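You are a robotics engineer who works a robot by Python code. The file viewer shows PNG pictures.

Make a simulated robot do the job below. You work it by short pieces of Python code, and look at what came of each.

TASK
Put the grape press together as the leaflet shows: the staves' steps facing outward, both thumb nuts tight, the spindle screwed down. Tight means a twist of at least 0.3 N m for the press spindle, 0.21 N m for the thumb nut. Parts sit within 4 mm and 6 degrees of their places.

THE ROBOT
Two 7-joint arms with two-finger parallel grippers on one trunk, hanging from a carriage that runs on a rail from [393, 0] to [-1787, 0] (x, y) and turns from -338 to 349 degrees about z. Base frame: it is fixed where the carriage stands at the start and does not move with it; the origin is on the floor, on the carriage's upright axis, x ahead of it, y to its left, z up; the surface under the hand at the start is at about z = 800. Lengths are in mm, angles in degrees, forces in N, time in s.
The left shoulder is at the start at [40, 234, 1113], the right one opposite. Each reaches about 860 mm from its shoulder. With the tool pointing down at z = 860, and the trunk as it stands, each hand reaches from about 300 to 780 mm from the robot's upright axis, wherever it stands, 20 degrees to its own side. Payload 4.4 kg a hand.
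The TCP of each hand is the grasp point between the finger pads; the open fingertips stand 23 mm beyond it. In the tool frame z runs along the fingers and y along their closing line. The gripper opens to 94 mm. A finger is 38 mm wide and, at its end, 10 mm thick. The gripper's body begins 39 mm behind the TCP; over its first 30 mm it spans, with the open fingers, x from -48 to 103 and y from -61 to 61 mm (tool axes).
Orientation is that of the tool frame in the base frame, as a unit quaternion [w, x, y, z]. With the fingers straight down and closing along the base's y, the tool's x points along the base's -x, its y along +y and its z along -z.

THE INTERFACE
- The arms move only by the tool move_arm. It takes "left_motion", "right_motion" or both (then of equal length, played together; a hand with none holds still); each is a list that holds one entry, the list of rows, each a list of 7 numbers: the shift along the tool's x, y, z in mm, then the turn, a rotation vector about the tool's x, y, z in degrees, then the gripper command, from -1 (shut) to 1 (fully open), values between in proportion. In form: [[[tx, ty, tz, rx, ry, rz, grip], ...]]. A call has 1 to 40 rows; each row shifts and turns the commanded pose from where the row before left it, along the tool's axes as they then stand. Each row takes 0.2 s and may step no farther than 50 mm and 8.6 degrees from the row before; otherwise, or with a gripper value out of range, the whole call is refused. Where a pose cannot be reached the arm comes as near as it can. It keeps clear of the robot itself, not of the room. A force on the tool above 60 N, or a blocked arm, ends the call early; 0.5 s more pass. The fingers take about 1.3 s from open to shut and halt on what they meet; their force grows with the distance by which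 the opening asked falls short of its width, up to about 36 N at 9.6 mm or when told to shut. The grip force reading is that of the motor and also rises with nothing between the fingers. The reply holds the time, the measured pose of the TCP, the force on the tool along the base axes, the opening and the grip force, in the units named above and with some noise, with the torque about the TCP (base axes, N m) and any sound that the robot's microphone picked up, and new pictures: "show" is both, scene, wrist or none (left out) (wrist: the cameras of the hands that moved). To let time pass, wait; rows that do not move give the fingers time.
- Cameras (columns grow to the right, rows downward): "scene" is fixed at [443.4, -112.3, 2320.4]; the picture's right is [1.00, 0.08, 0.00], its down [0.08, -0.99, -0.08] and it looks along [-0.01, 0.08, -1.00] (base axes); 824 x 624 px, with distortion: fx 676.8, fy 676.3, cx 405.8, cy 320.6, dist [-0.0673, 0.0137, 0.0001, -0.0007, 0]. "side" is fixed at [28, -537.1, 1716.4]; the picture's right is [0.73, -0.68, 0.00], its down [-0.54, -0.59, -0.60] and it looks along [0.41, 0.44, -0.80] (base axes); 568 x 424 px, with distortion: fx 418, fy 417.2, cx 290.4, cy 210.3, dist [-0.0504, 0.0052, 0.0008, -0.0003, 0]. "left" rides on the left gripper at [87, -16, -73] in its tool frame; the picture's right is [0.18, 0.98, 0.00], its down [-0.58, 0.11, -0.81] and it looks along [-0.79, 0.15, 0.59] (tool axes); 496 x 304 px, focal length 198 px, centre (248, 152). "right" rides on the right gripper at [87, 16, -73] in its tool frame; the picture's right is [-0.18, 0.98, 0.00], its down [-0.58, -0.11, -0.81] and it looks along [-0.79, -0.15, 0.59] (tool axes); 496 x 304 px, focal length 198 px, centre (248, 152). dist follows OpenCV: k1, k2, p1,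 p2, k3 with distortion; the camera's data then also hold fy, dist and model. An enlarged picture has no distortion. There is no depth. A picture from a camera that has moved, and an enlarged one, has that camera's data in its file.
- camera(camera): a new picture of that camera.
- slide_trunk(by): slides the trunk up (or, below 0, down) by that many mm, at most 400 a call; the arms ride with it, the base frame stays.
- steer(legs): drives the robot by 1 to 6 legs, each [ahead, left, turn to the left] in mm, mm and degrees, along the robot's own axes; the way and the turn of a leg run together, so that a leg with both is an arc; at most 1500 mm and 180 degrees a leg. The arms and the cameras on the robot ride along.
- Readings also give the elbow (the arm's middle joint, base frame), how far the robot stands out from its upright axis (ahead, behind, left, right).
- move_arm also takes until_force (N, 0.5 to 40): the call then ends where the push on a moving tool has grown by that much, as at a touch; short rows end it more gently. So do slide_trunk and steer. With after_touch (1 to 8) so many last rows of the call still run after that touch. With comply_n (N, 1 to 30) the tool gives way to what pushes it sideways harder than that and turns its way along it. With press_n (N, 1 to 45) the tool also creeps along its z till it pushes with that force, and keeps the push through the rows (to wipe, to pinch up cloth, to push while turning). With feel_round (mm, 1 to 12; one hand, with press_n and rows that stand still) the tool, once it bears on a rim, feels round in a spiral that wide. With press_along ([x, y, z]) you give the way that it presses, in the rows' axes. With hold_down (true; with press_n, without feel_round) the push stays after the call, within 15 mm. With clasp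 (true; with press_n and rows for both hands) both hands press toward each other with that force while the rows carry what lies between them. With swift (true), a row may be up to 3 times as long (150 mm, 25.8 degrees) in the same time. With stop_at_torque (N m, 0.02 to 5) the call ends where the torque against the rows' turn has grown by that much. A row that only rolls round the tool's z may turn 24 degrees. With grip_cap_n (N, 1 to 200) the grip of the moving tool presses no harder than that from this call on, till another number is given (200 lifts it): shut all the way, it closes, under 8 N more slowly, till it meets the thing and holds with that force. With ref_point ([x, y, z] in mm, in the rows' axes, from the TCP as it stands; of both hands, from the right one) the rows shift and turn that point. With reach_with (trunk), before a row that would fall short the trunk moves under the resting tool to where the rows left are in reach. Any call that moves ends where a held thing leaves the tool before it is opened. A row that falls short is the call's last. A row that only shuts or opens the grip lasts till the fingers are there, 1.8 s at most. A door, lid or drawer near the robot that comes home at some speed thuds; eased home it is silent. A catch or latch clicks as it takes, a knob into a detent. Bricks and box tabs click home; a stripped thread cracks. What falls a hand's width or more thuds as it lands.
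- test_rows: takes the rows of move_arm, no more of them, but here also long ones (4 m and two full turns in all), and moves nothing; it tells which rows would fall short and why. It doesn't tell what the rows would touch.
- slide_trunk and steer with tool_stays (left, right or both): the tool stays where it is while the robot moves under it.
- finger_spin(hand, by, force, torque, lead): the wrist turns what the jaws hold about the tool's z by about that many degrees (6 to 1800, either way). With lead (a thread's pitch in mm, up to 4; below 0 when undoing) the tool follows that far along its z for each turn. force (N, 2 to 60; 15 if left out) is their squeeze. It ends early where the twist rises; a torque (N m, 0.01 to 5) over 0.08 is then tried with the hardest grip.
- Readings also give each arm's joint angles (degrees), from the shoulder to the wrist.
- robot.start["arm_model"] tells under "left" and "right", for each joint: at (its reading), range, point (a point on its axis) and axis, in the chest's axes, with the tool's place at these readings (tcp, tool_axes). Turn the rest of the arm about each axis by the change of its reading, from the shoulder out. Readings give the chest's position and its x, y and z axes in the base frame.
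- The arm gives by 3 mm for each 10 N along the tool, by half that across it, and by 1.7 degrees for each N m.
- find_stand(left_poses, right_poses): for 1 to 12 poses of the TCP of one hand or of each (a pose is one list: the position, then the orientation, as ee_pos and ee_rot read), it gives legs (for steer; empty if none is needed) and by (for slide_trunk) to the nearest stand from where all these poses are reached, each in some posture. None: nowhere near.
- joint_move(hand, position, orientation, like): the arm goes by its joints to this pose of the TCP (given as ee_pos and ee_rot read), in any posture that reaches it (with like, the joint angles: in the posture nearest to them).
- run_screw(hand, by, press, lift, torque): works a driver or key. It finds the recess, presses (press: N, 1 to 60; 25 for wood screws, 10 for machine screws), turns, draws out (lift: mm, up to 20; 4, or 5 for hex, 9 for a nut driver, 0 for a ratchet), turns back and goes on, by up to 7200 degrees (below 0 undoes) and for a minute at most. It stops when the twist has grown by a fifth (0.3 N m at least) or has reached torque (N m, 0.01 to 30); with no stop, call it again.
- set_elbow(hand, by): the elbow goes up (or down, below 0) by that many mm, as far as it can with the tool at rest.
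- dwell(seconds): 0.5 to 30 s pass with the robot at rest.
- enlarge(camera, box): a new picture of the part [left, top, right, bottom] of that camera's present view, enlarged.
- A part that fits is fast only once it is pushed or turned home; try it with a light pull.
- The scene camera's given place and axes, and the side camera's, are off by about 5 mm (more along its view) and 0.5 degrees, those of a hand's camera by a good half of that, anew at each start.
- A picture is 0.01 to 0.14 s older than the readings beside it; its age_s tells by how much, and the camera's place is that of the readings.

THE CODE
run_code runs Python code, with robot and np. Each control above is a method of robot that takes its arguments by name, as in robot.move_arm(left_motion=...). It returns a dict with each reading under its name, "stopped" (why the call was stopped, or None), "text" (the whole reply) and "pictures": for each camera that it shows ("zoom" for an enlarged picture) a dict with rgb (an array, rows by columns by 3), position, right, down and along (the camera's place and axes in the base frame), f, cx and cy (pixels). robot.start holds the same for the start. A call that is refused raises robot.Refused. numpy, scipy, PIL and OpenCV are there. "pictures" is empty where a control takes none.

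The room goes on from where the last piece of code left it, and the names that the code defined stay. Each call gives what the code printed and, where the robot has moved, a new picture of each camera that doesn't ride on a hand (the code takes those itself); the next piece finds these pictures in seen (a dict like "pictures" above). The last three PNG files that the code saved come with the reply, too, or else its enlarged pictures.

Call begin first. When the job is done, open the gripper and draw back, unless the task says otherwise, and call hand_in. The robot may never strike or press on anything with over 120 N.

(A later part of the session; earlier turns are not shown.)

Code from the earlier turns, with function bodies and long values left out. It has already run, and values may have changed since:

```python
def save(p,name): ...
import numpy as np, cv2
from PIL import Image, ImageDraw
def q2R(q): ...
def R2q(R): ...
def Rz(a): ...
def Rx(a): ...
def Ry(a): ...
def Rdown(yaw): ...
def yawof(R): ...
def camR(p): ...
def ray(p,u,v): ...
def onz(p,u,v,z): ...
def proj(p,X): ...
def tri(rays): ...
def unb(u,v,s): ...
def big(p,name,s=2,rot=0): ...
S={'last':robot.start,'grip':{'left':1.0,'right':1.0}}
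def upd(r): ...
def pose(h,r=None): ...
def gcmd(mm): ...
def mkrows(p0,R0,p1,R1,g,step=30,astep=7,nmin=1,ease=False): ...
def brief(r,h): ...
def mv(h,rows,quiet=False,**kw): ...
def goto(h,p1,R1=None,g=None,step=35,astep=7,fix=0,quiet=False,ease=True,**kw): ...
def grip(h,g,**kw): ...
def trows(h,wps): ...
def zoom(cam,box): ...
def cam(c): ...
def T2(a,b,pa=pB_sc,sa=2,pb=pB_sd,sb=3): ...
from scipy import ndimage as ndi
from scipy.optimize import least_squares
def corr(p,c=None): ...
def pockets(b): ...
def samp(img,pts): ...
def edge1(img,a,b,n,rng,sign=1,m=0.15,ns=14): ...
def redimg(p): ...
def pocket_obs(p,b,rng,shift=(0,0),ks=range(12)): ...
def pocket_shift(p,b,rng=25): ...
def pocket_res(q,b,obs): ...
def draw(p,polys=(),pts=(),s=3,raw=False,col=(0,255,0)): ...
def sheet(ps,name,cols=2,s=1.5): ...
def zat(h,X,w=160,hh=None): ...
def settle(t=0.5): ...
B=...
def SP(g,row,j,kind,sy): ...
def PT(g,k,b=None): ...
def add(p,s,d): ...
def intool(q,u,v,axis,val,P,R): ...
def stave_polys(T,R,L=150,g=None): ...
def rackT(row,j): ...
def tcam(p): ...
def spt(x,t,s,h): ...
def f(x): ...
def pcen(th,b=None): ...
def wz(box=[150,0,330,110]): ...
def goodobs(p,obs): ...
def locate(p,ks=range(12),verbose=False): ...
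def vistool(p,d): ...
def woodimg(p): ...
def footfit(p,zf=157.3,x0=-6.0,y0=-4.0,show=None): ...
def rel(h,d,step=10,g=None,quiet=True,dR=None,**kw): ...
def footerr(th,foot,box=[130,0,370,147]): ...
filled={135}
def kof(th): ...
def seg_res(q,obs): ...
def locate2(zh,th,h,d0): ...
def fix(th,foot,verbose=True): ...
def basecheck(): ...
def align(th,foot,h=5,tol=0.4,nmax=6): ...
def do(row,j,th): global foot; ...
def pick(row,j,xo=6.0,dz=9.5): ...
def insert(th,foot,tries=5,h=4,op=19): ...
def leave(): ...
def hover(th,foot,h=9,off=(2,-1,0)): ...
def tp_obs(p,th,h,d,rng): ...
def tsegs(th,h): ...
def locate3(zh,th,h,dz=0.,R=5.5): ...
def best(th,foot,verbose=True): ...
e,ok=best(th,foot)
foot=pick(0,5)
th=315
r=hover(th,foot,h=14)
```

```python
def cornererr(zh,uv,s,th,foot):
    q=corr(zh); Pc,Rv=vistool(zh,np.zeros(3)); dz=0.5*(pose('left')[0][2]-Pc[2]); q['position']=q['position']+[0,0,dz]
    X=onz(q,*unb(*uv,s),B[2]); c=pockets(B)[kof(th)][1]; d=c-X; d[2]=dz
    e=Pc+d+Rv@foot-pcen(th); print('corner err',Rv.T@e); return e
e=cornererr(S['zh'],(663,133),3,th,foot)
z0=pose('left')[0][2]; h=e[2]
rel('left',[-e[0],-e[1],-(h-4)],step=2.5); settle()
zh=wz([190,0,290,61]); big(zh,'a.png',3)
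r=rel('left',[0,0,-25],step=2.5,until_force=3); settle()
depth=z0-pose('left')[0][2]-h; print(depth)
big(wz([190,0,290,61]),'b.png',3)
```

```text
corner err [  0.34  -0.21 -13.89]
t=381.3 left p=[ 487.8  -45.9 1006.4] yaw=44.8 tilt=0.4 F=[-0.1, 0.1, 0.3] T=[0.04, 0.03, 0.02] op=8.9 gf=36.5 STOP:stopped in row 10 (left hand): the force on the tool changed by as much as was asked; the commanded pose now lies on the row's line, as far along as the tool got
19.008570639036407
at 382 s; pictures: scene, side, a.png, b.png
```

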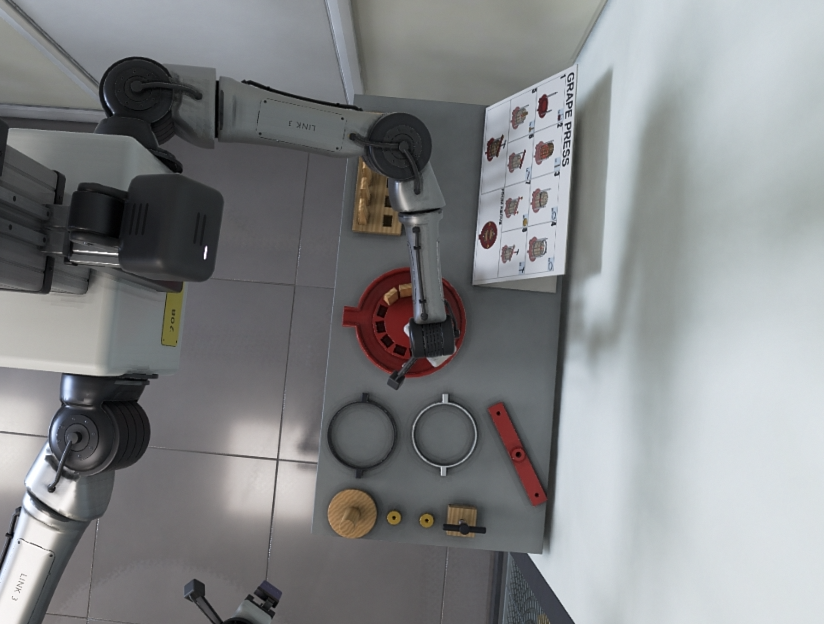

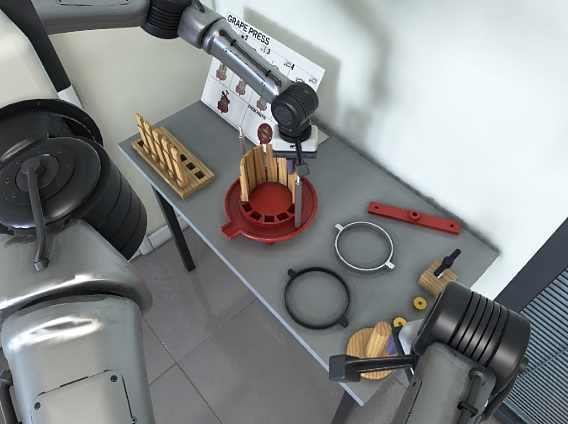

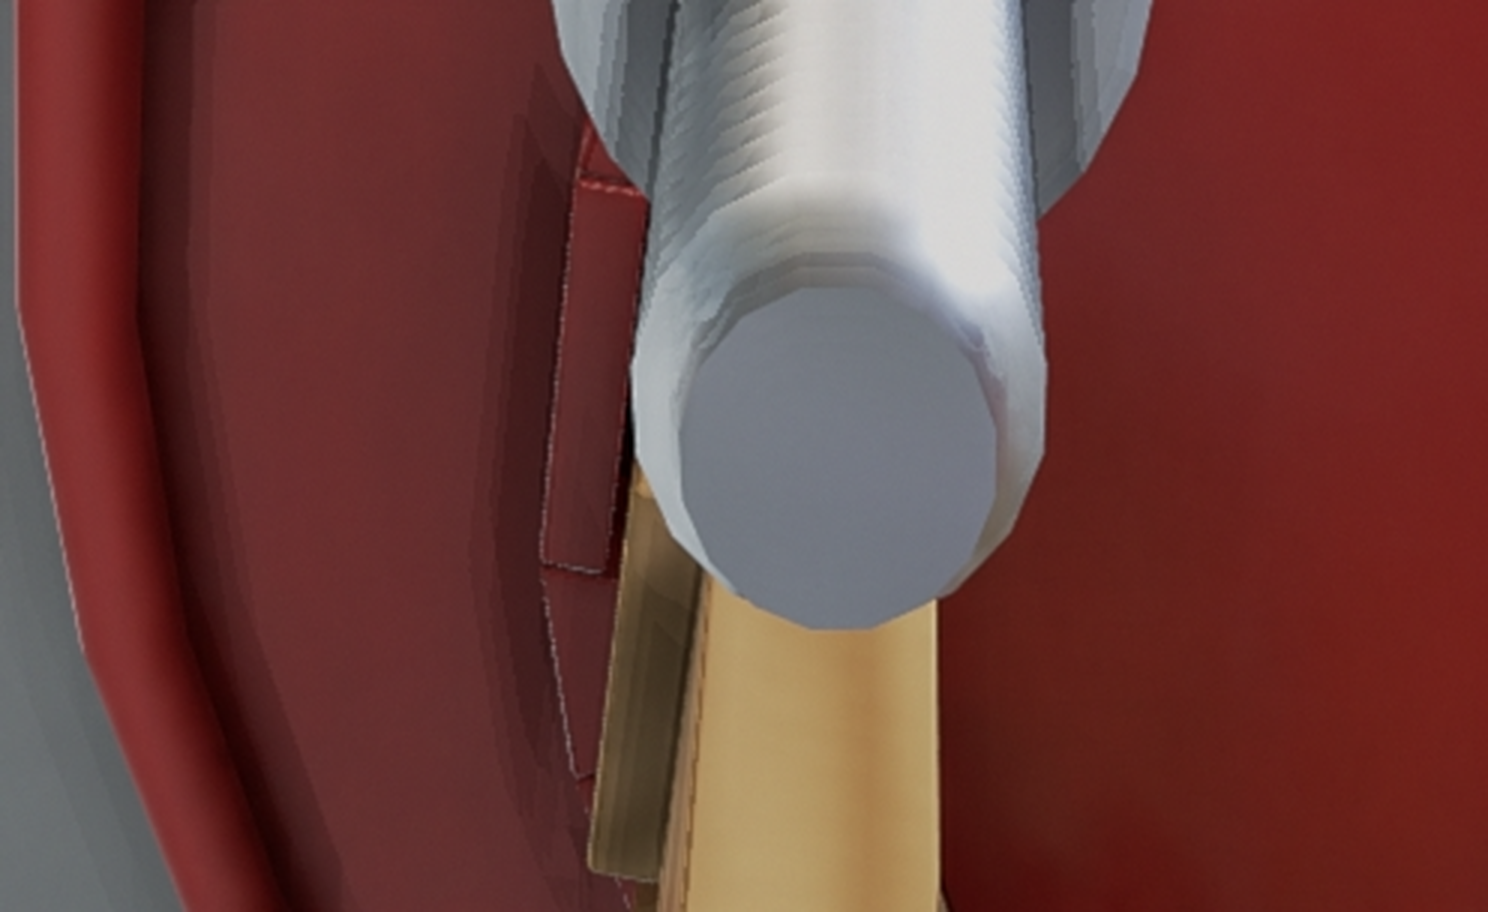

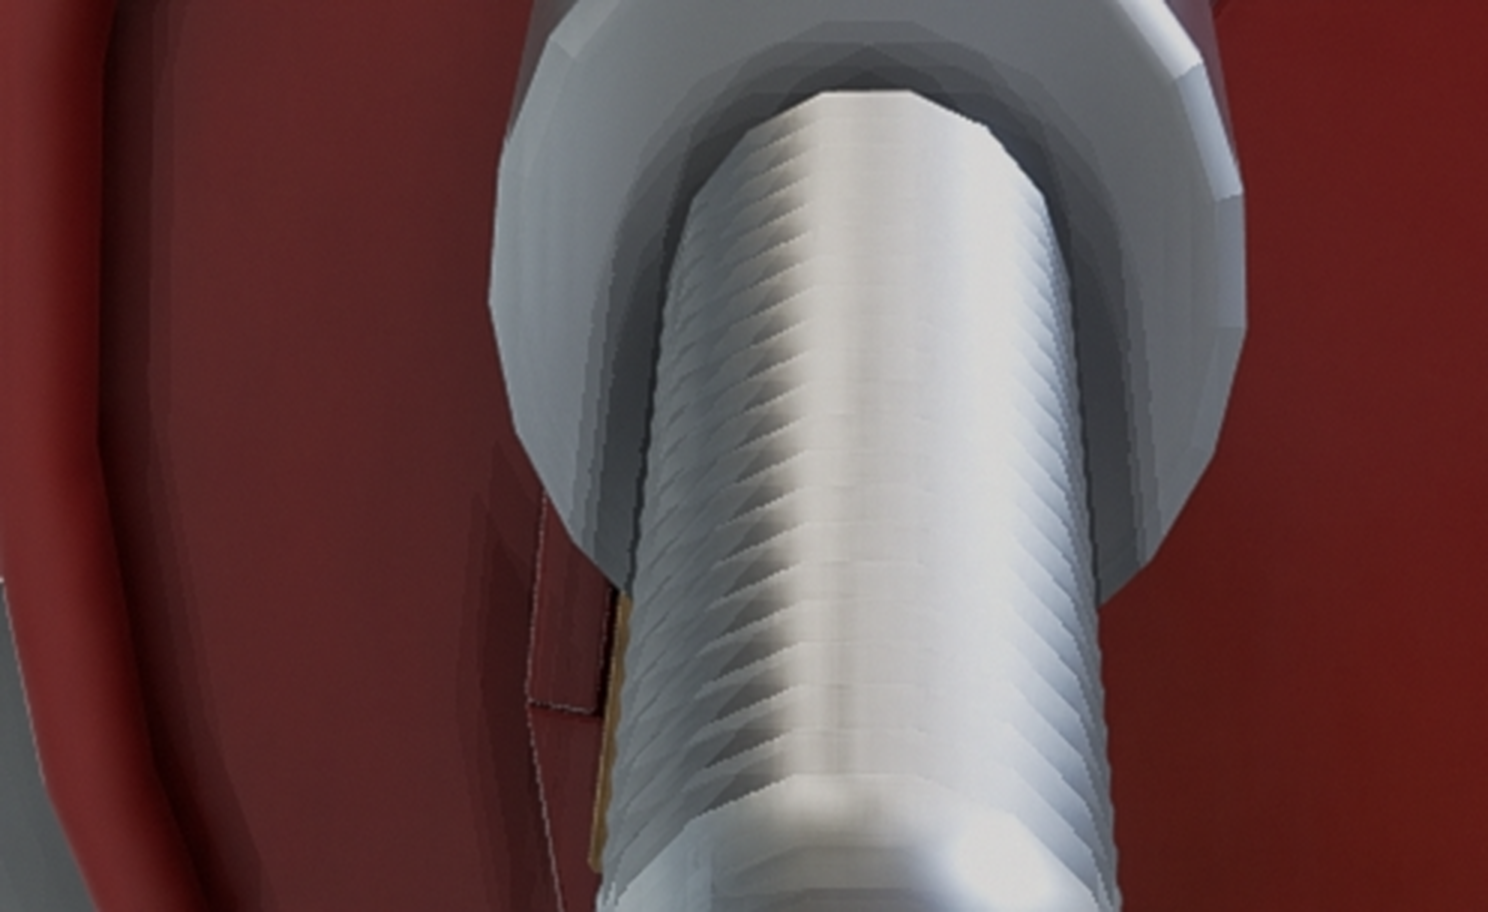

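```python
grip('left',gcmd(19),quiet=True); settle(); rel('left',[0,0,24],step=6); filled.add(th)
def do(row,j,th):
    global foot
    leave()
    foot=pick(row,j)
    if foot is None or abs(foot[0]+6.5)>3 or abs(foot[1]+3.8)>2 or not 8<S['last']['left_opening']<10.5: print('pick trouble'); return False
    r=hover(th,foot)
    if r.get('stopped'): return False
    ok=insert(th,foot,h=6); settle(); S['after']=wz([130,0,370,147]); print('==',th,ok); return ok
pics=[]
for row,j,th in [(0,4,285),(0,3,255)]:
    ok=do(row,j,th); pics+=[S['zh'],S['after']]
    if not ok: break
sheet(pics,'a.png',2,1.5)
```

```text
picked 0 4 opening 8.5 zg 965.1 foot [ -6.21  -4.01 159.29] [ 0.14 -0.79 -0.75]
t=412.2 left p=[ 458.9  -60.6 1033.4] yaw=14.8 tilt=0.3 F=[-0.2, -0.3, 0.1] T=[-0.02, 0.0, 0.02] op=8.5 gf=36.2
  local [ 0.52  0.24 -7.96] ['n1', 'n2', 'out', 'nxf', 'nxi'] 1.56 2.02
  local [ 0.64  0.26 -7.28] ['n1', 'n2', 'out', 'nxf', 'nxi'] 0.78 2.03
  local [-0.22  0.1  -7.04] ['n1', 'n2', 'out', 'nxf', 'nxi'] 0.8 2.01
t=417.9 left p=[ 458.5  -60.2 1005.7] yaw=14.8 tilt=0.3 F=[0.2, 0.0, 0.1] T=[0.02, -0.02, 0.0] op=8.5 gf=35.9 STOP:stopped in row 12 (left hand): the force on the tool changed by as much as was asked; the commanded pose now lies on the row's line, as far along as the tool got
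depth 17.6 [0.04, -0.22, 0.29]
== 285 True
picked 0 3 opening 9.1 zg 967.2 foot [ -7.24  -3.11 160.34] [ 0.14 -0.78 -0.74]
t=448.6 left p=[ 425.2  -58.2 1036.5] yaw=-15.5 tilt=0.2 F=[0.1, 0.9, 0.2] T=[0.01, 0.02, 0.02] op=9.1 gf=35.9
  local [  0.68   0.54 -10.39] ['n1', 'n2', 'out', 'nxf', 'nxi'] 1.01 1.95
  local [-0.15  1.2  -5.98] ['n1', 'n2', 'out', 'nxf', 'nxi'] 1.58 1.9
  local [ 0.7  -0.25 -6.45] ['n1', 'n2', 'out', 'nxf', 'nxi'] 1.38 1.95
  local [ 0.67 -0.31 -6.46] ['n1', 'n2', 'out', 'nxf', 'nxi'] 0.78 1.92
  local [-0.52  0.19 -5.46] ['n1', 'n2', 'out', 'nxf', 'nxi'] 1.1 1.94
  local [-0.52  0.24 -5.56] ['n1', 'n2', 'out', 'nxf', 'nxi'] 1.27 1.95
t=456.8 left p=[ 425.1  -58.9 1007.2] yaw=-15.5 tilt=0.2 F=[0.0, 0.1, 0.4] T=[0.01, -0.01, 0.01] op=9.1 gf=36.1 STOP:stopped in row 11 (left hand): the force on the tool changed by as much as was asked; the commanded pose now lies on the row's line, as far along as the tool got
depth 18.2 [0.0, -0.15, 0.58]
== 255 True
at 460 s; pictures: scene, side, a.png
```

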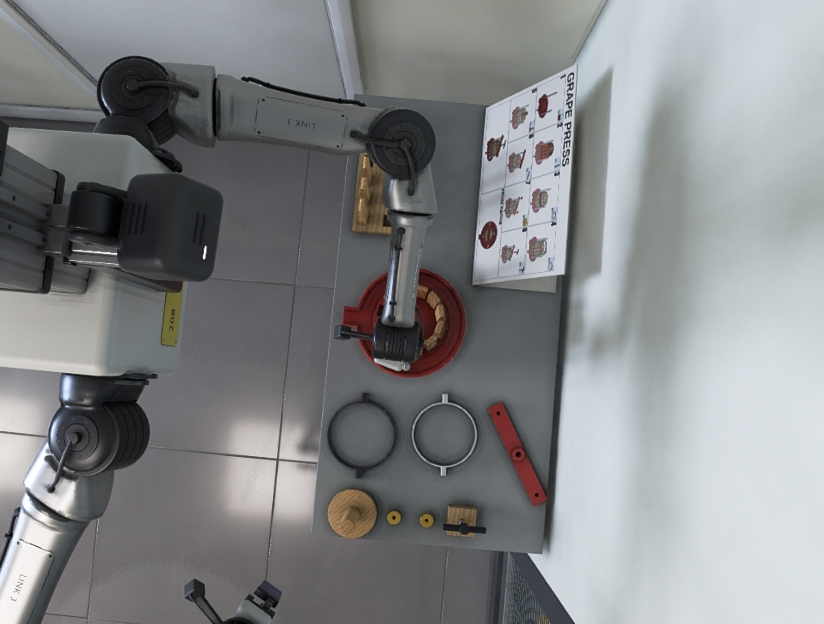

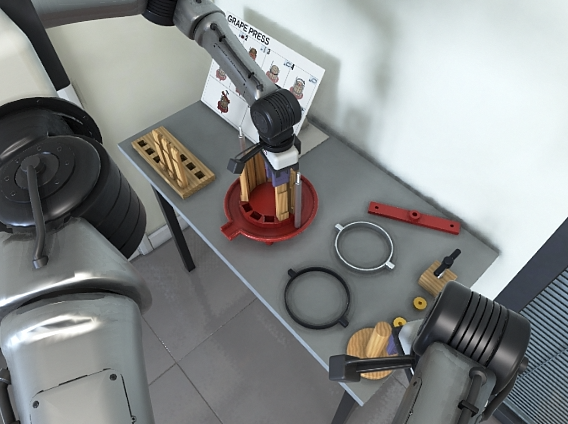

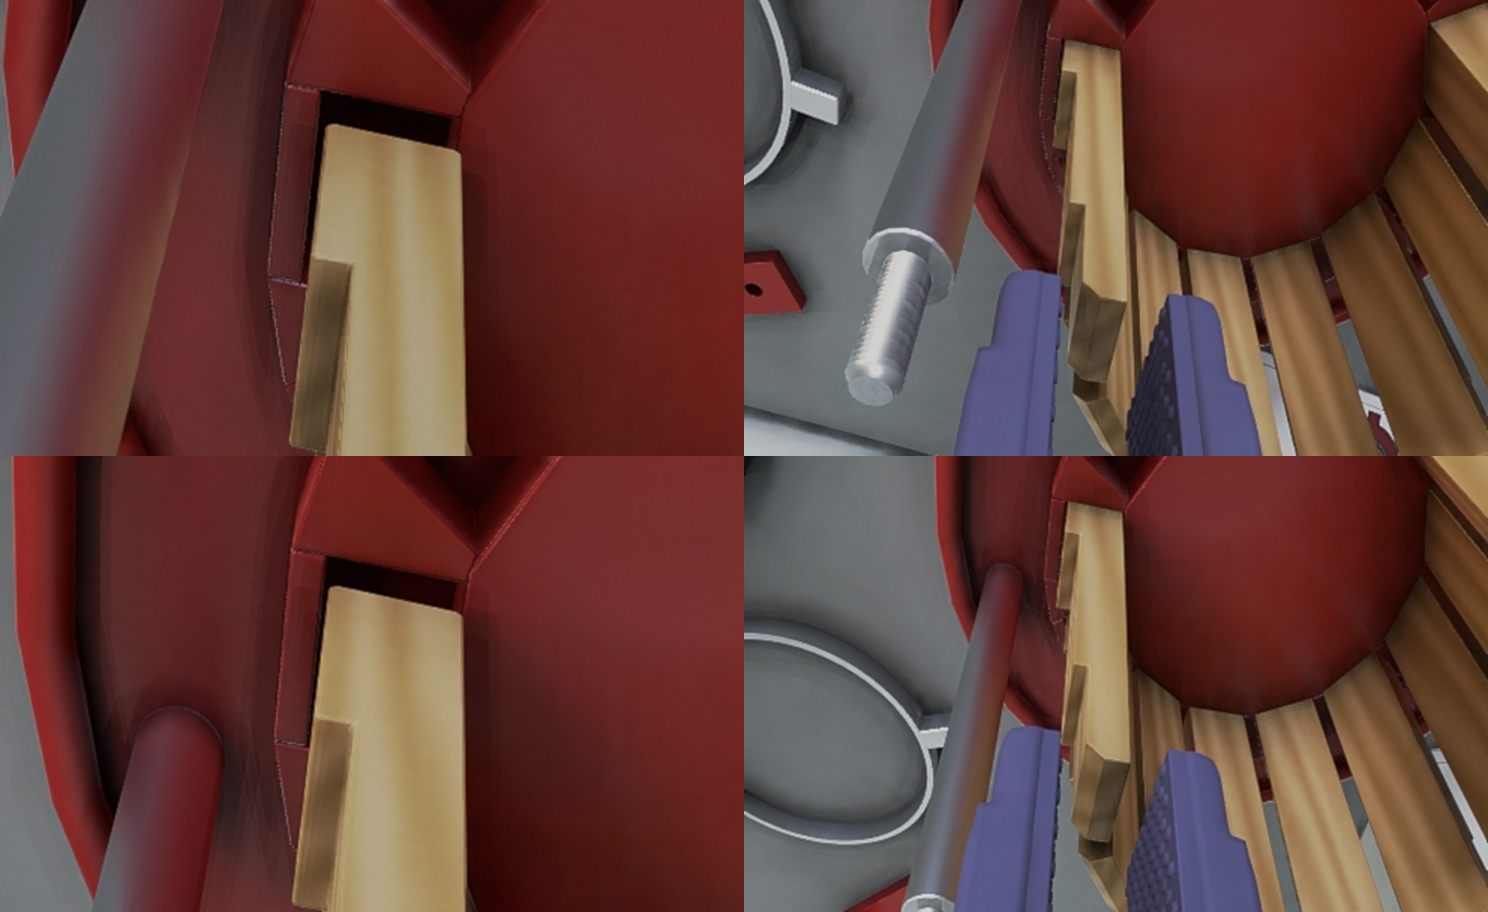

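```python
pics=[]
for row,j,th in [(0,2,225),(0,1,195)]:
    ok=do(row,j,th); pics+=[S['zh'],S['after']]
    if not ok: break
sheet(pics,'a.png',2,1.5)
```

```text
picked 0 2 opening 8.8 zg 966.3 foot [ -7.71  -4.09 159.89] [ 0.16 -0.86 -0.82]
t=485.1 left p=[ 397.6  -37.7 1035.1] yaw=-44.9 tilt=0.2 F=[-0.2, -0.5, -0.5] T=[0.0, -0.02, 0.01] op=8.8 gf=35.8
  local [  1.46  -0.27 -10.47] ['n1', 'n2', 'out', 'nxf', 'nxi'] 1.7 1.9
  local [-0.54 -0.19 -6.06] ['n1', 'n2', 'out', 'nxf', 'nxi'] 1.39 1.93
  local [-0.01  0.6  -5.27] ['n1', 'n2', 'out', 'nxf', 'nxi'] 1.38 1.89
  local [-0.04  0.51 -5.27] ['n1', 'n2', 'out', 'nxf', 'nxi'] 1.56 1.91
  local [-0.04  0.55 -5.27] ['n1', 'n2', 'out', 'nxf', 'nxi'] 1.41 1.91
  local [-0.39 -0.23 -6.28] ['n1', 'n2', 'out', 'nxf', 'nxi'] 1.43 1.99
t=493.4 left p=[ 399.4  -39.3 1006.1] yaw=-44.9 tilt=0.2 F=[0.0, 0.7, -0.2] T=[0.02, -0.01, 0.0] op=8.8 gf=36.2 STOP:stopped in row 11 (left hand): the force on the tool changed by as much as was asked; the commanded pose now lies on the row's line, as far along as the tool got
depth 19.6 [-0.44, 0.49, 0.28]
== 225 True
picked 0 1 opening 8.8 zg 963.3 foot [ -9.3   -3.9  158.39] [ 0.12 -0.69 -0.66]
t=521.3 left p=[ 384.9   -7.2 1032.6] yaw=-75.4 tilt=0.1 F=[0.2, 0.4, -0.7] T=[0.03, -0.01, 0.0] op=8.8 gf=35.7
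  local [ 0.45 -0.63 -9.19] ['n1', 'n2', 'out', 'nxf', 'nxi'] 1.54 1.88
  local [ 0.45 -0.53 -5.62] ['n1', 'n2', 'out', 'nxf', 'nxi'] 1.67 1.75
  local [ 0.31  0.43 -5.58] ['n1', 'n2', 'out', 'nxf', 'nxi'] 1.8 1.74
  local [-0.61 -0.75 -5.  ] ['n1', 'n2', 'out', 'nxf', 'nxi'] 1.63 1.82
  local [ 0.14  0.01 -4.93] ['n1', 'n2', 'out', 'nxf', 'nxi'] 2.0 1.69
no fix
== 195 False
at 527 s; pictures: scene, side, a.png
```

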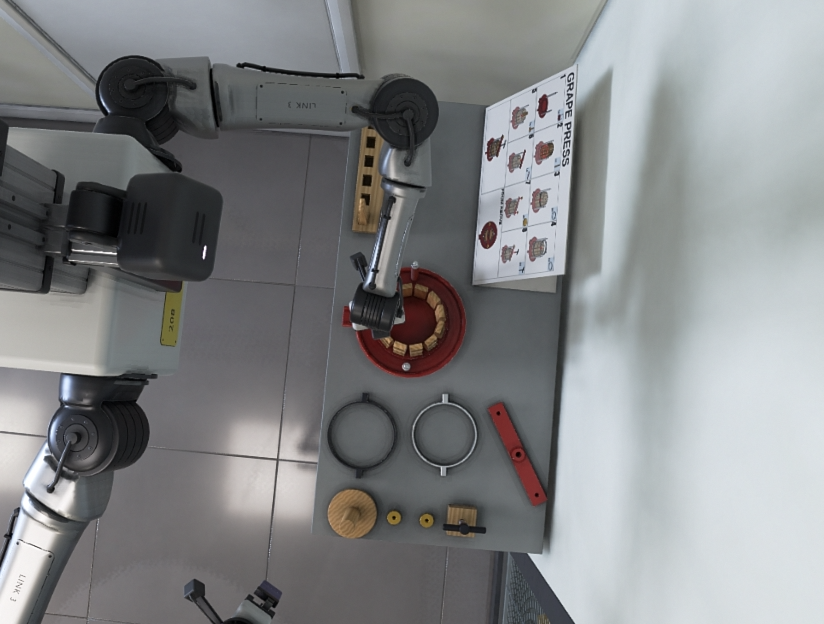

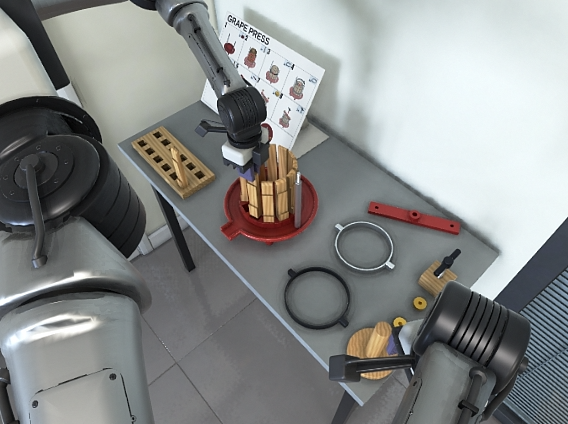

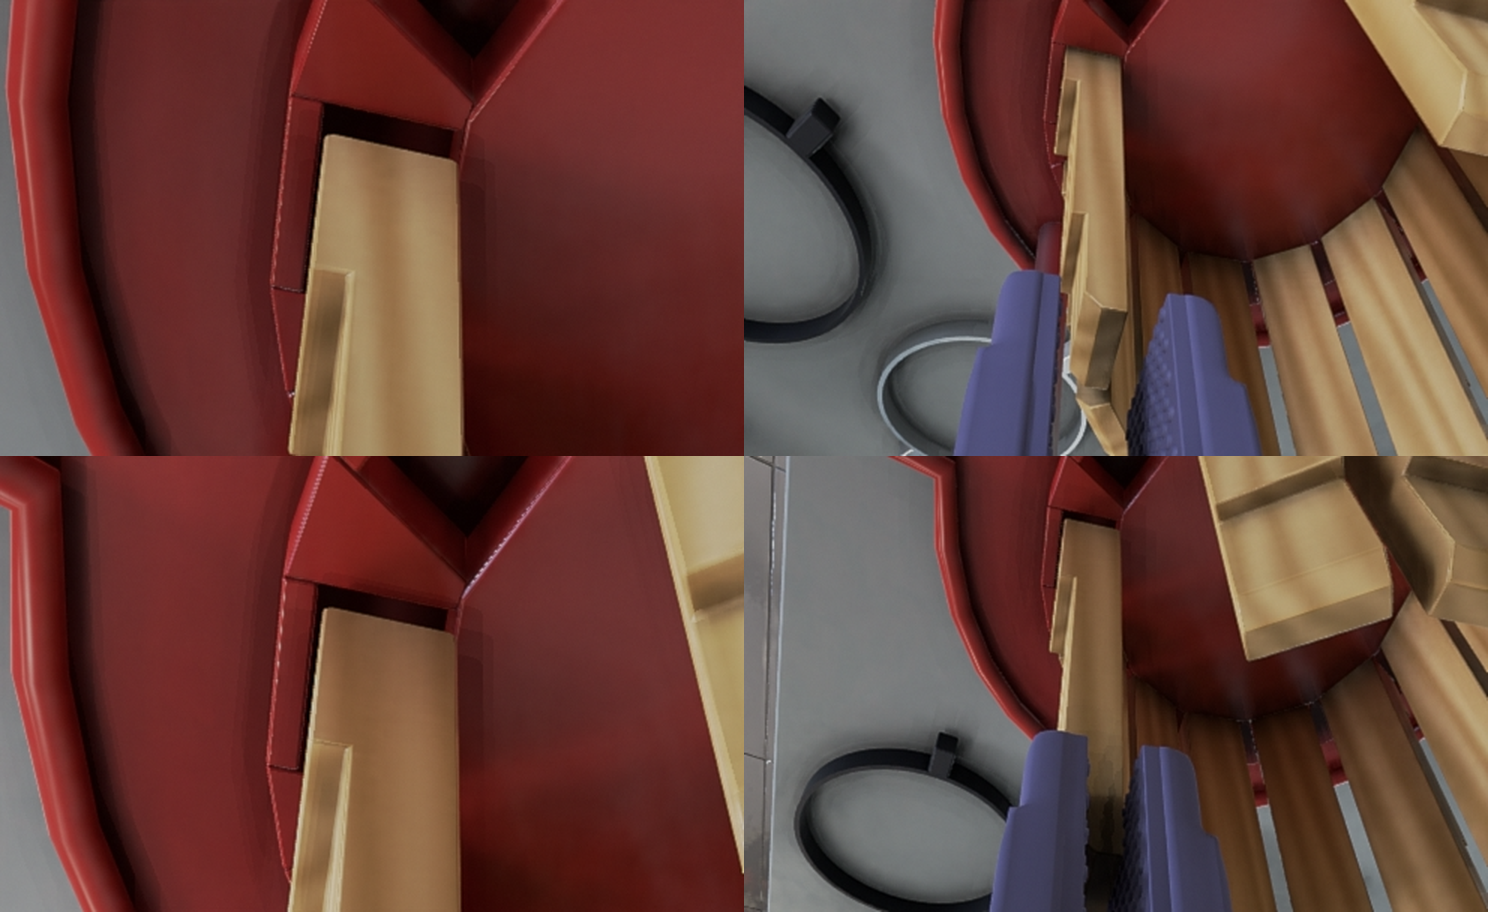

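```python
z0=pose('left')[0][2]
r=rel('left',[0,0,-26],step=2.5,until_force=3); settle()
depth=z0-pose('left')[0][2]-5; print(depth)
if depth>15:
    grip('left',gcmd(19),quiet=True); settle(); rel('left',[0,0,24],step=6); filled.add(th)
    leave()
    zc=zoom('scene',[365,270,455,375]); zc['cam']='scene'
    foot=pick(0,0,xo=-1.0,dz=11)
    zc=zoom('scene',[355,270,465,370]); zc['cam']='scene'
    big(zc,'a.png',2)
```

```text
t=529.5 left p=[ 386.6   -7.4 1004.9] yaw=-75.5 tilt=0.1 F=[-0.8, -0.5, 0.2] T=[-0.01, 0.09, 0.02] op=8.8 gf=35.7 STOP:stopped in row 11 (left hand): the force on the tool changed by as much as was asked; the commanded pose now lies on the row's line, as far along as the tool got
18.899999999999977
picked 0 0 opening 8.8 zg 967.3 foot [ -1.21  -3.8  161.14] [ 0.14 -0.71 -0.67]
at 549 s; pictures: scene, side, a.png
```

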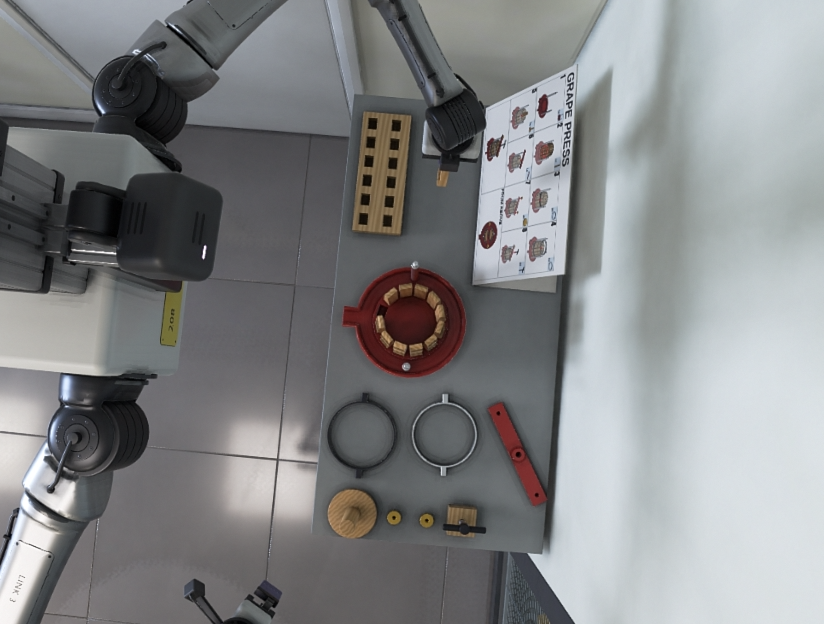

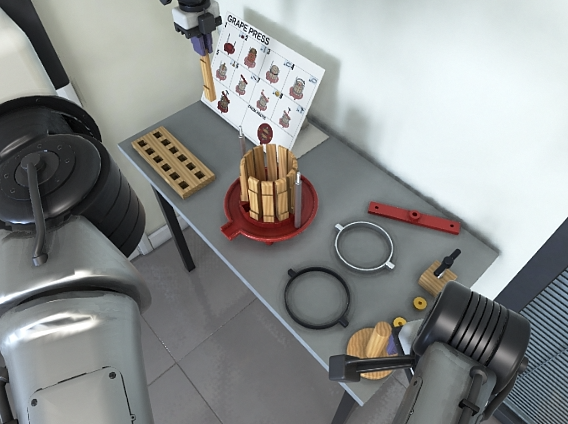

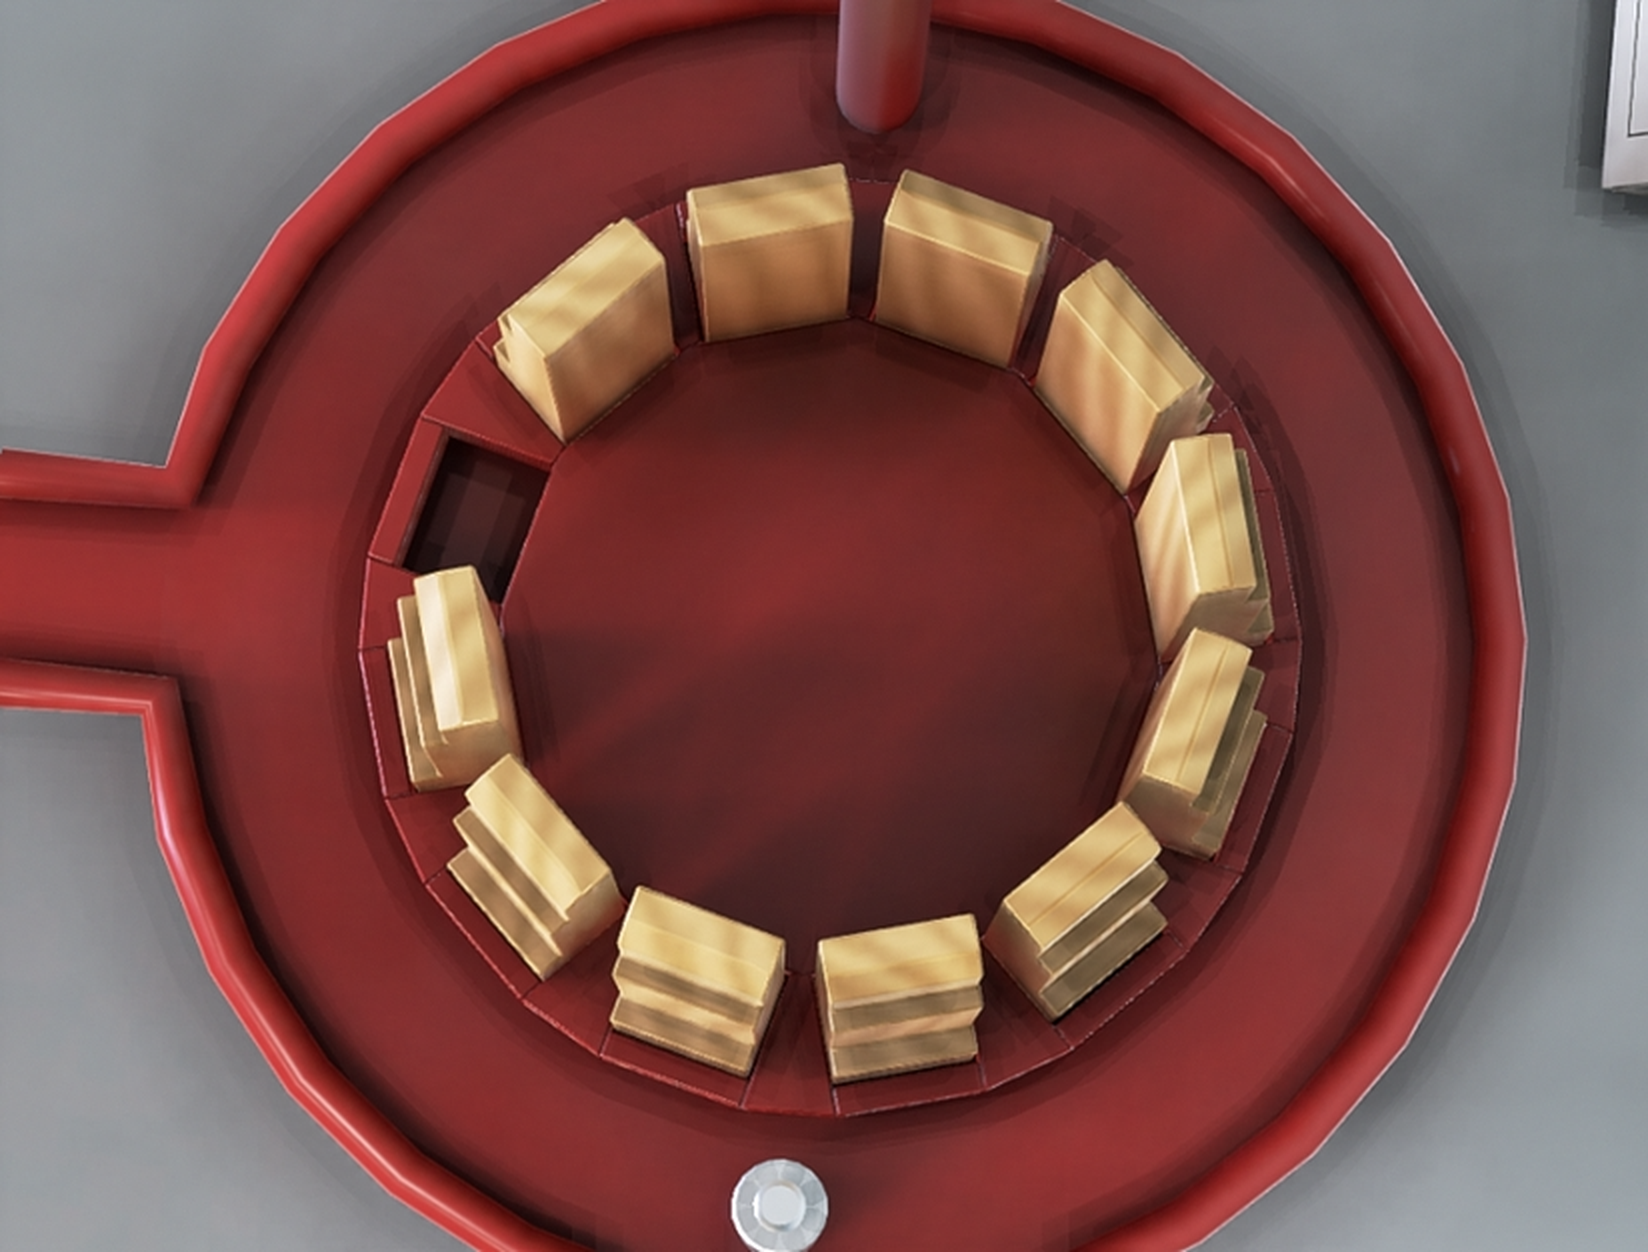

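```python
th=165
Rt=Rdown(-105+B[3])@Rx(1.5); Pt=pcen(th)+[0,0,9]-Rt@foot; off=Rt@np.array([0,-3,0])
goto('left',[470,190,1228],-100,quiet=True)
goto('left',np.r_[Pt[:2],1228]+off,Rt,quiet=True)
goto('left',np.r_[Pt[:2],1170]+off,Rt); settle()
z=wz([150,0,350,122]); big(z,'a.png',2.5)
zsd=zat('side',pcen(th)+[0,0,135],70,52); big(zsd,'b.png',2)
P,R=pose('left'); ft=P+R@foot; print(Rz(-165)@(ft-pcen(th)))
```

```text
t=553.7 left p=[ 387.7   18.9 1169.1] yaw=-105.4 tilt=1.5 F=[-0.3, 0.4, 0.2] T=[0.0, 0.0, -0.02] op=8.8 gf=35.6
[  3.64  -0.   143.08]
at 554 s; pictures: scene, side, a.png, b.png
```

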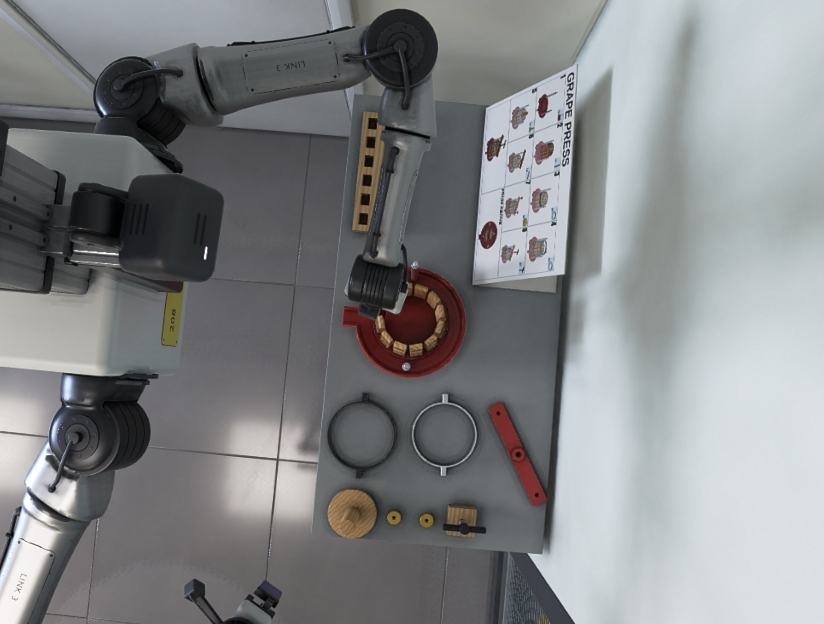

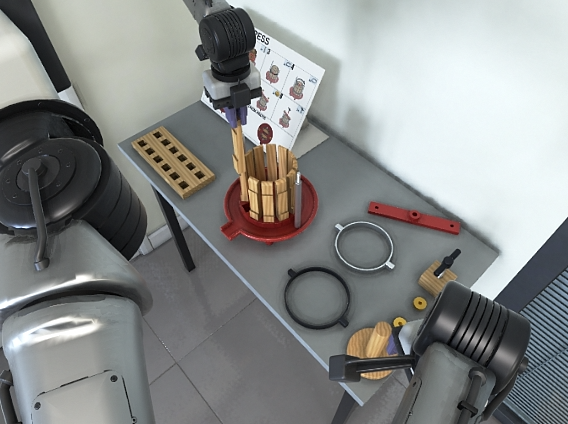

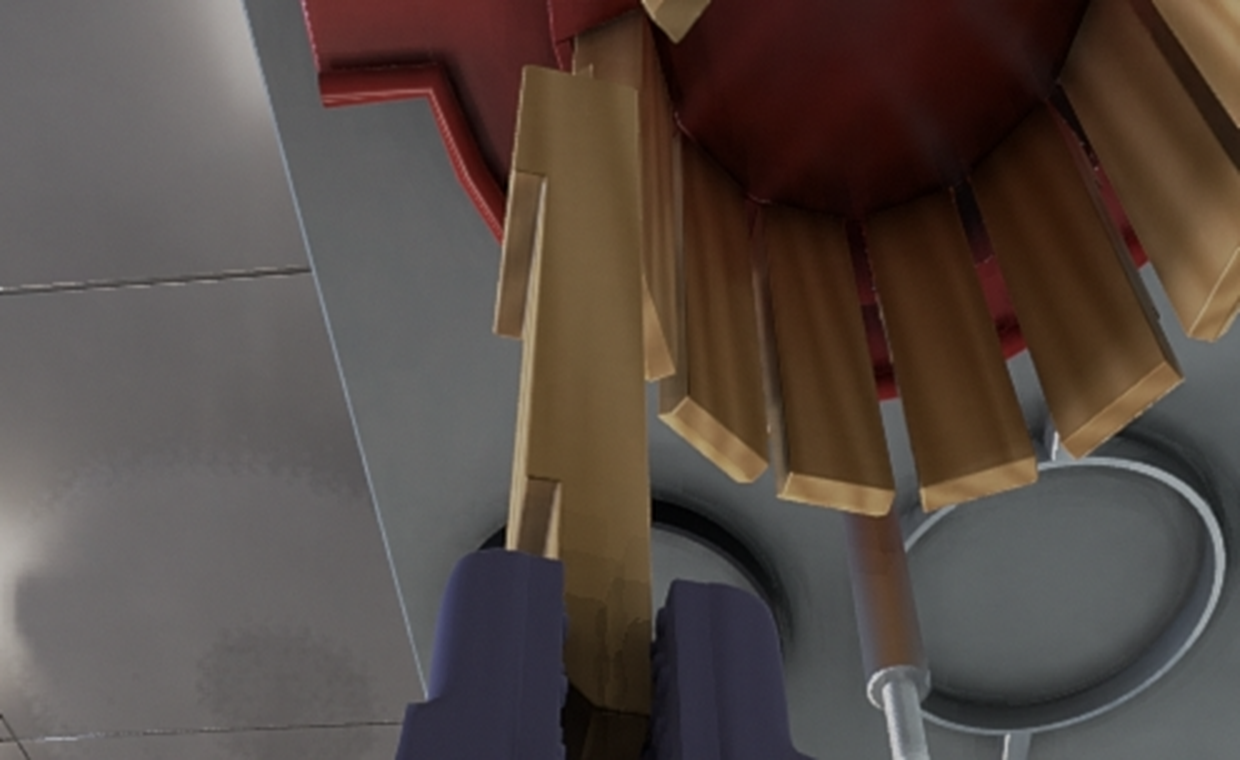

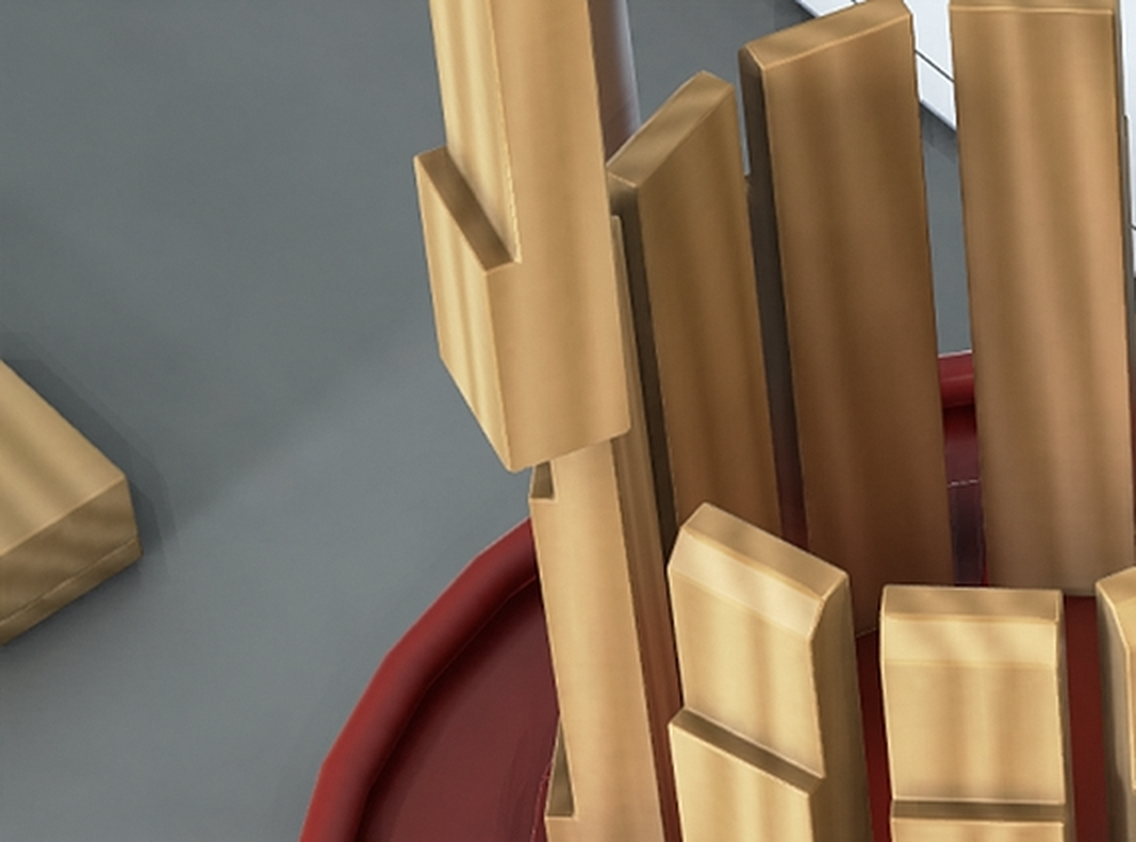

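```python
r=goto('left',Pt+off*0.7+[0,0,12],Rt,step=5,until_force=3,ease=False)
if not r['stopped']:
    r=goto('left',Pt,Rt,step=4,until_force=3,ease=False); settle()
zh=wz([190,0,290,61]); S['zh']=zh; draw(zh,pockets(B)[[kof(165)]],s=3).save('a.png')
zsd=zat('side',pcen(th)+[0,0,10],50,38); draw(zsd,pockets(B)[[kof(165)]],s=2.2).save('b.png')
```

```text
t=559.6 left p=[ 389.7   19.4 1046.8] yaw=-105.3 tilt=1.6 F=[0.6, 0.4, -0.7] T=[0.02, 0.0, -0.02] op=8.8 gf=36.2
t=560.6 left p=[ 391.5   17.3 1035.8] yaw=-105.3 tilt=1.6 F=[-0.1, 0.7, 0.6] T=[-0.02, 0.0, 0.02] op=8.8 gf=35.6
at 561 s; pictures: scene, side, a.png, b.png
```

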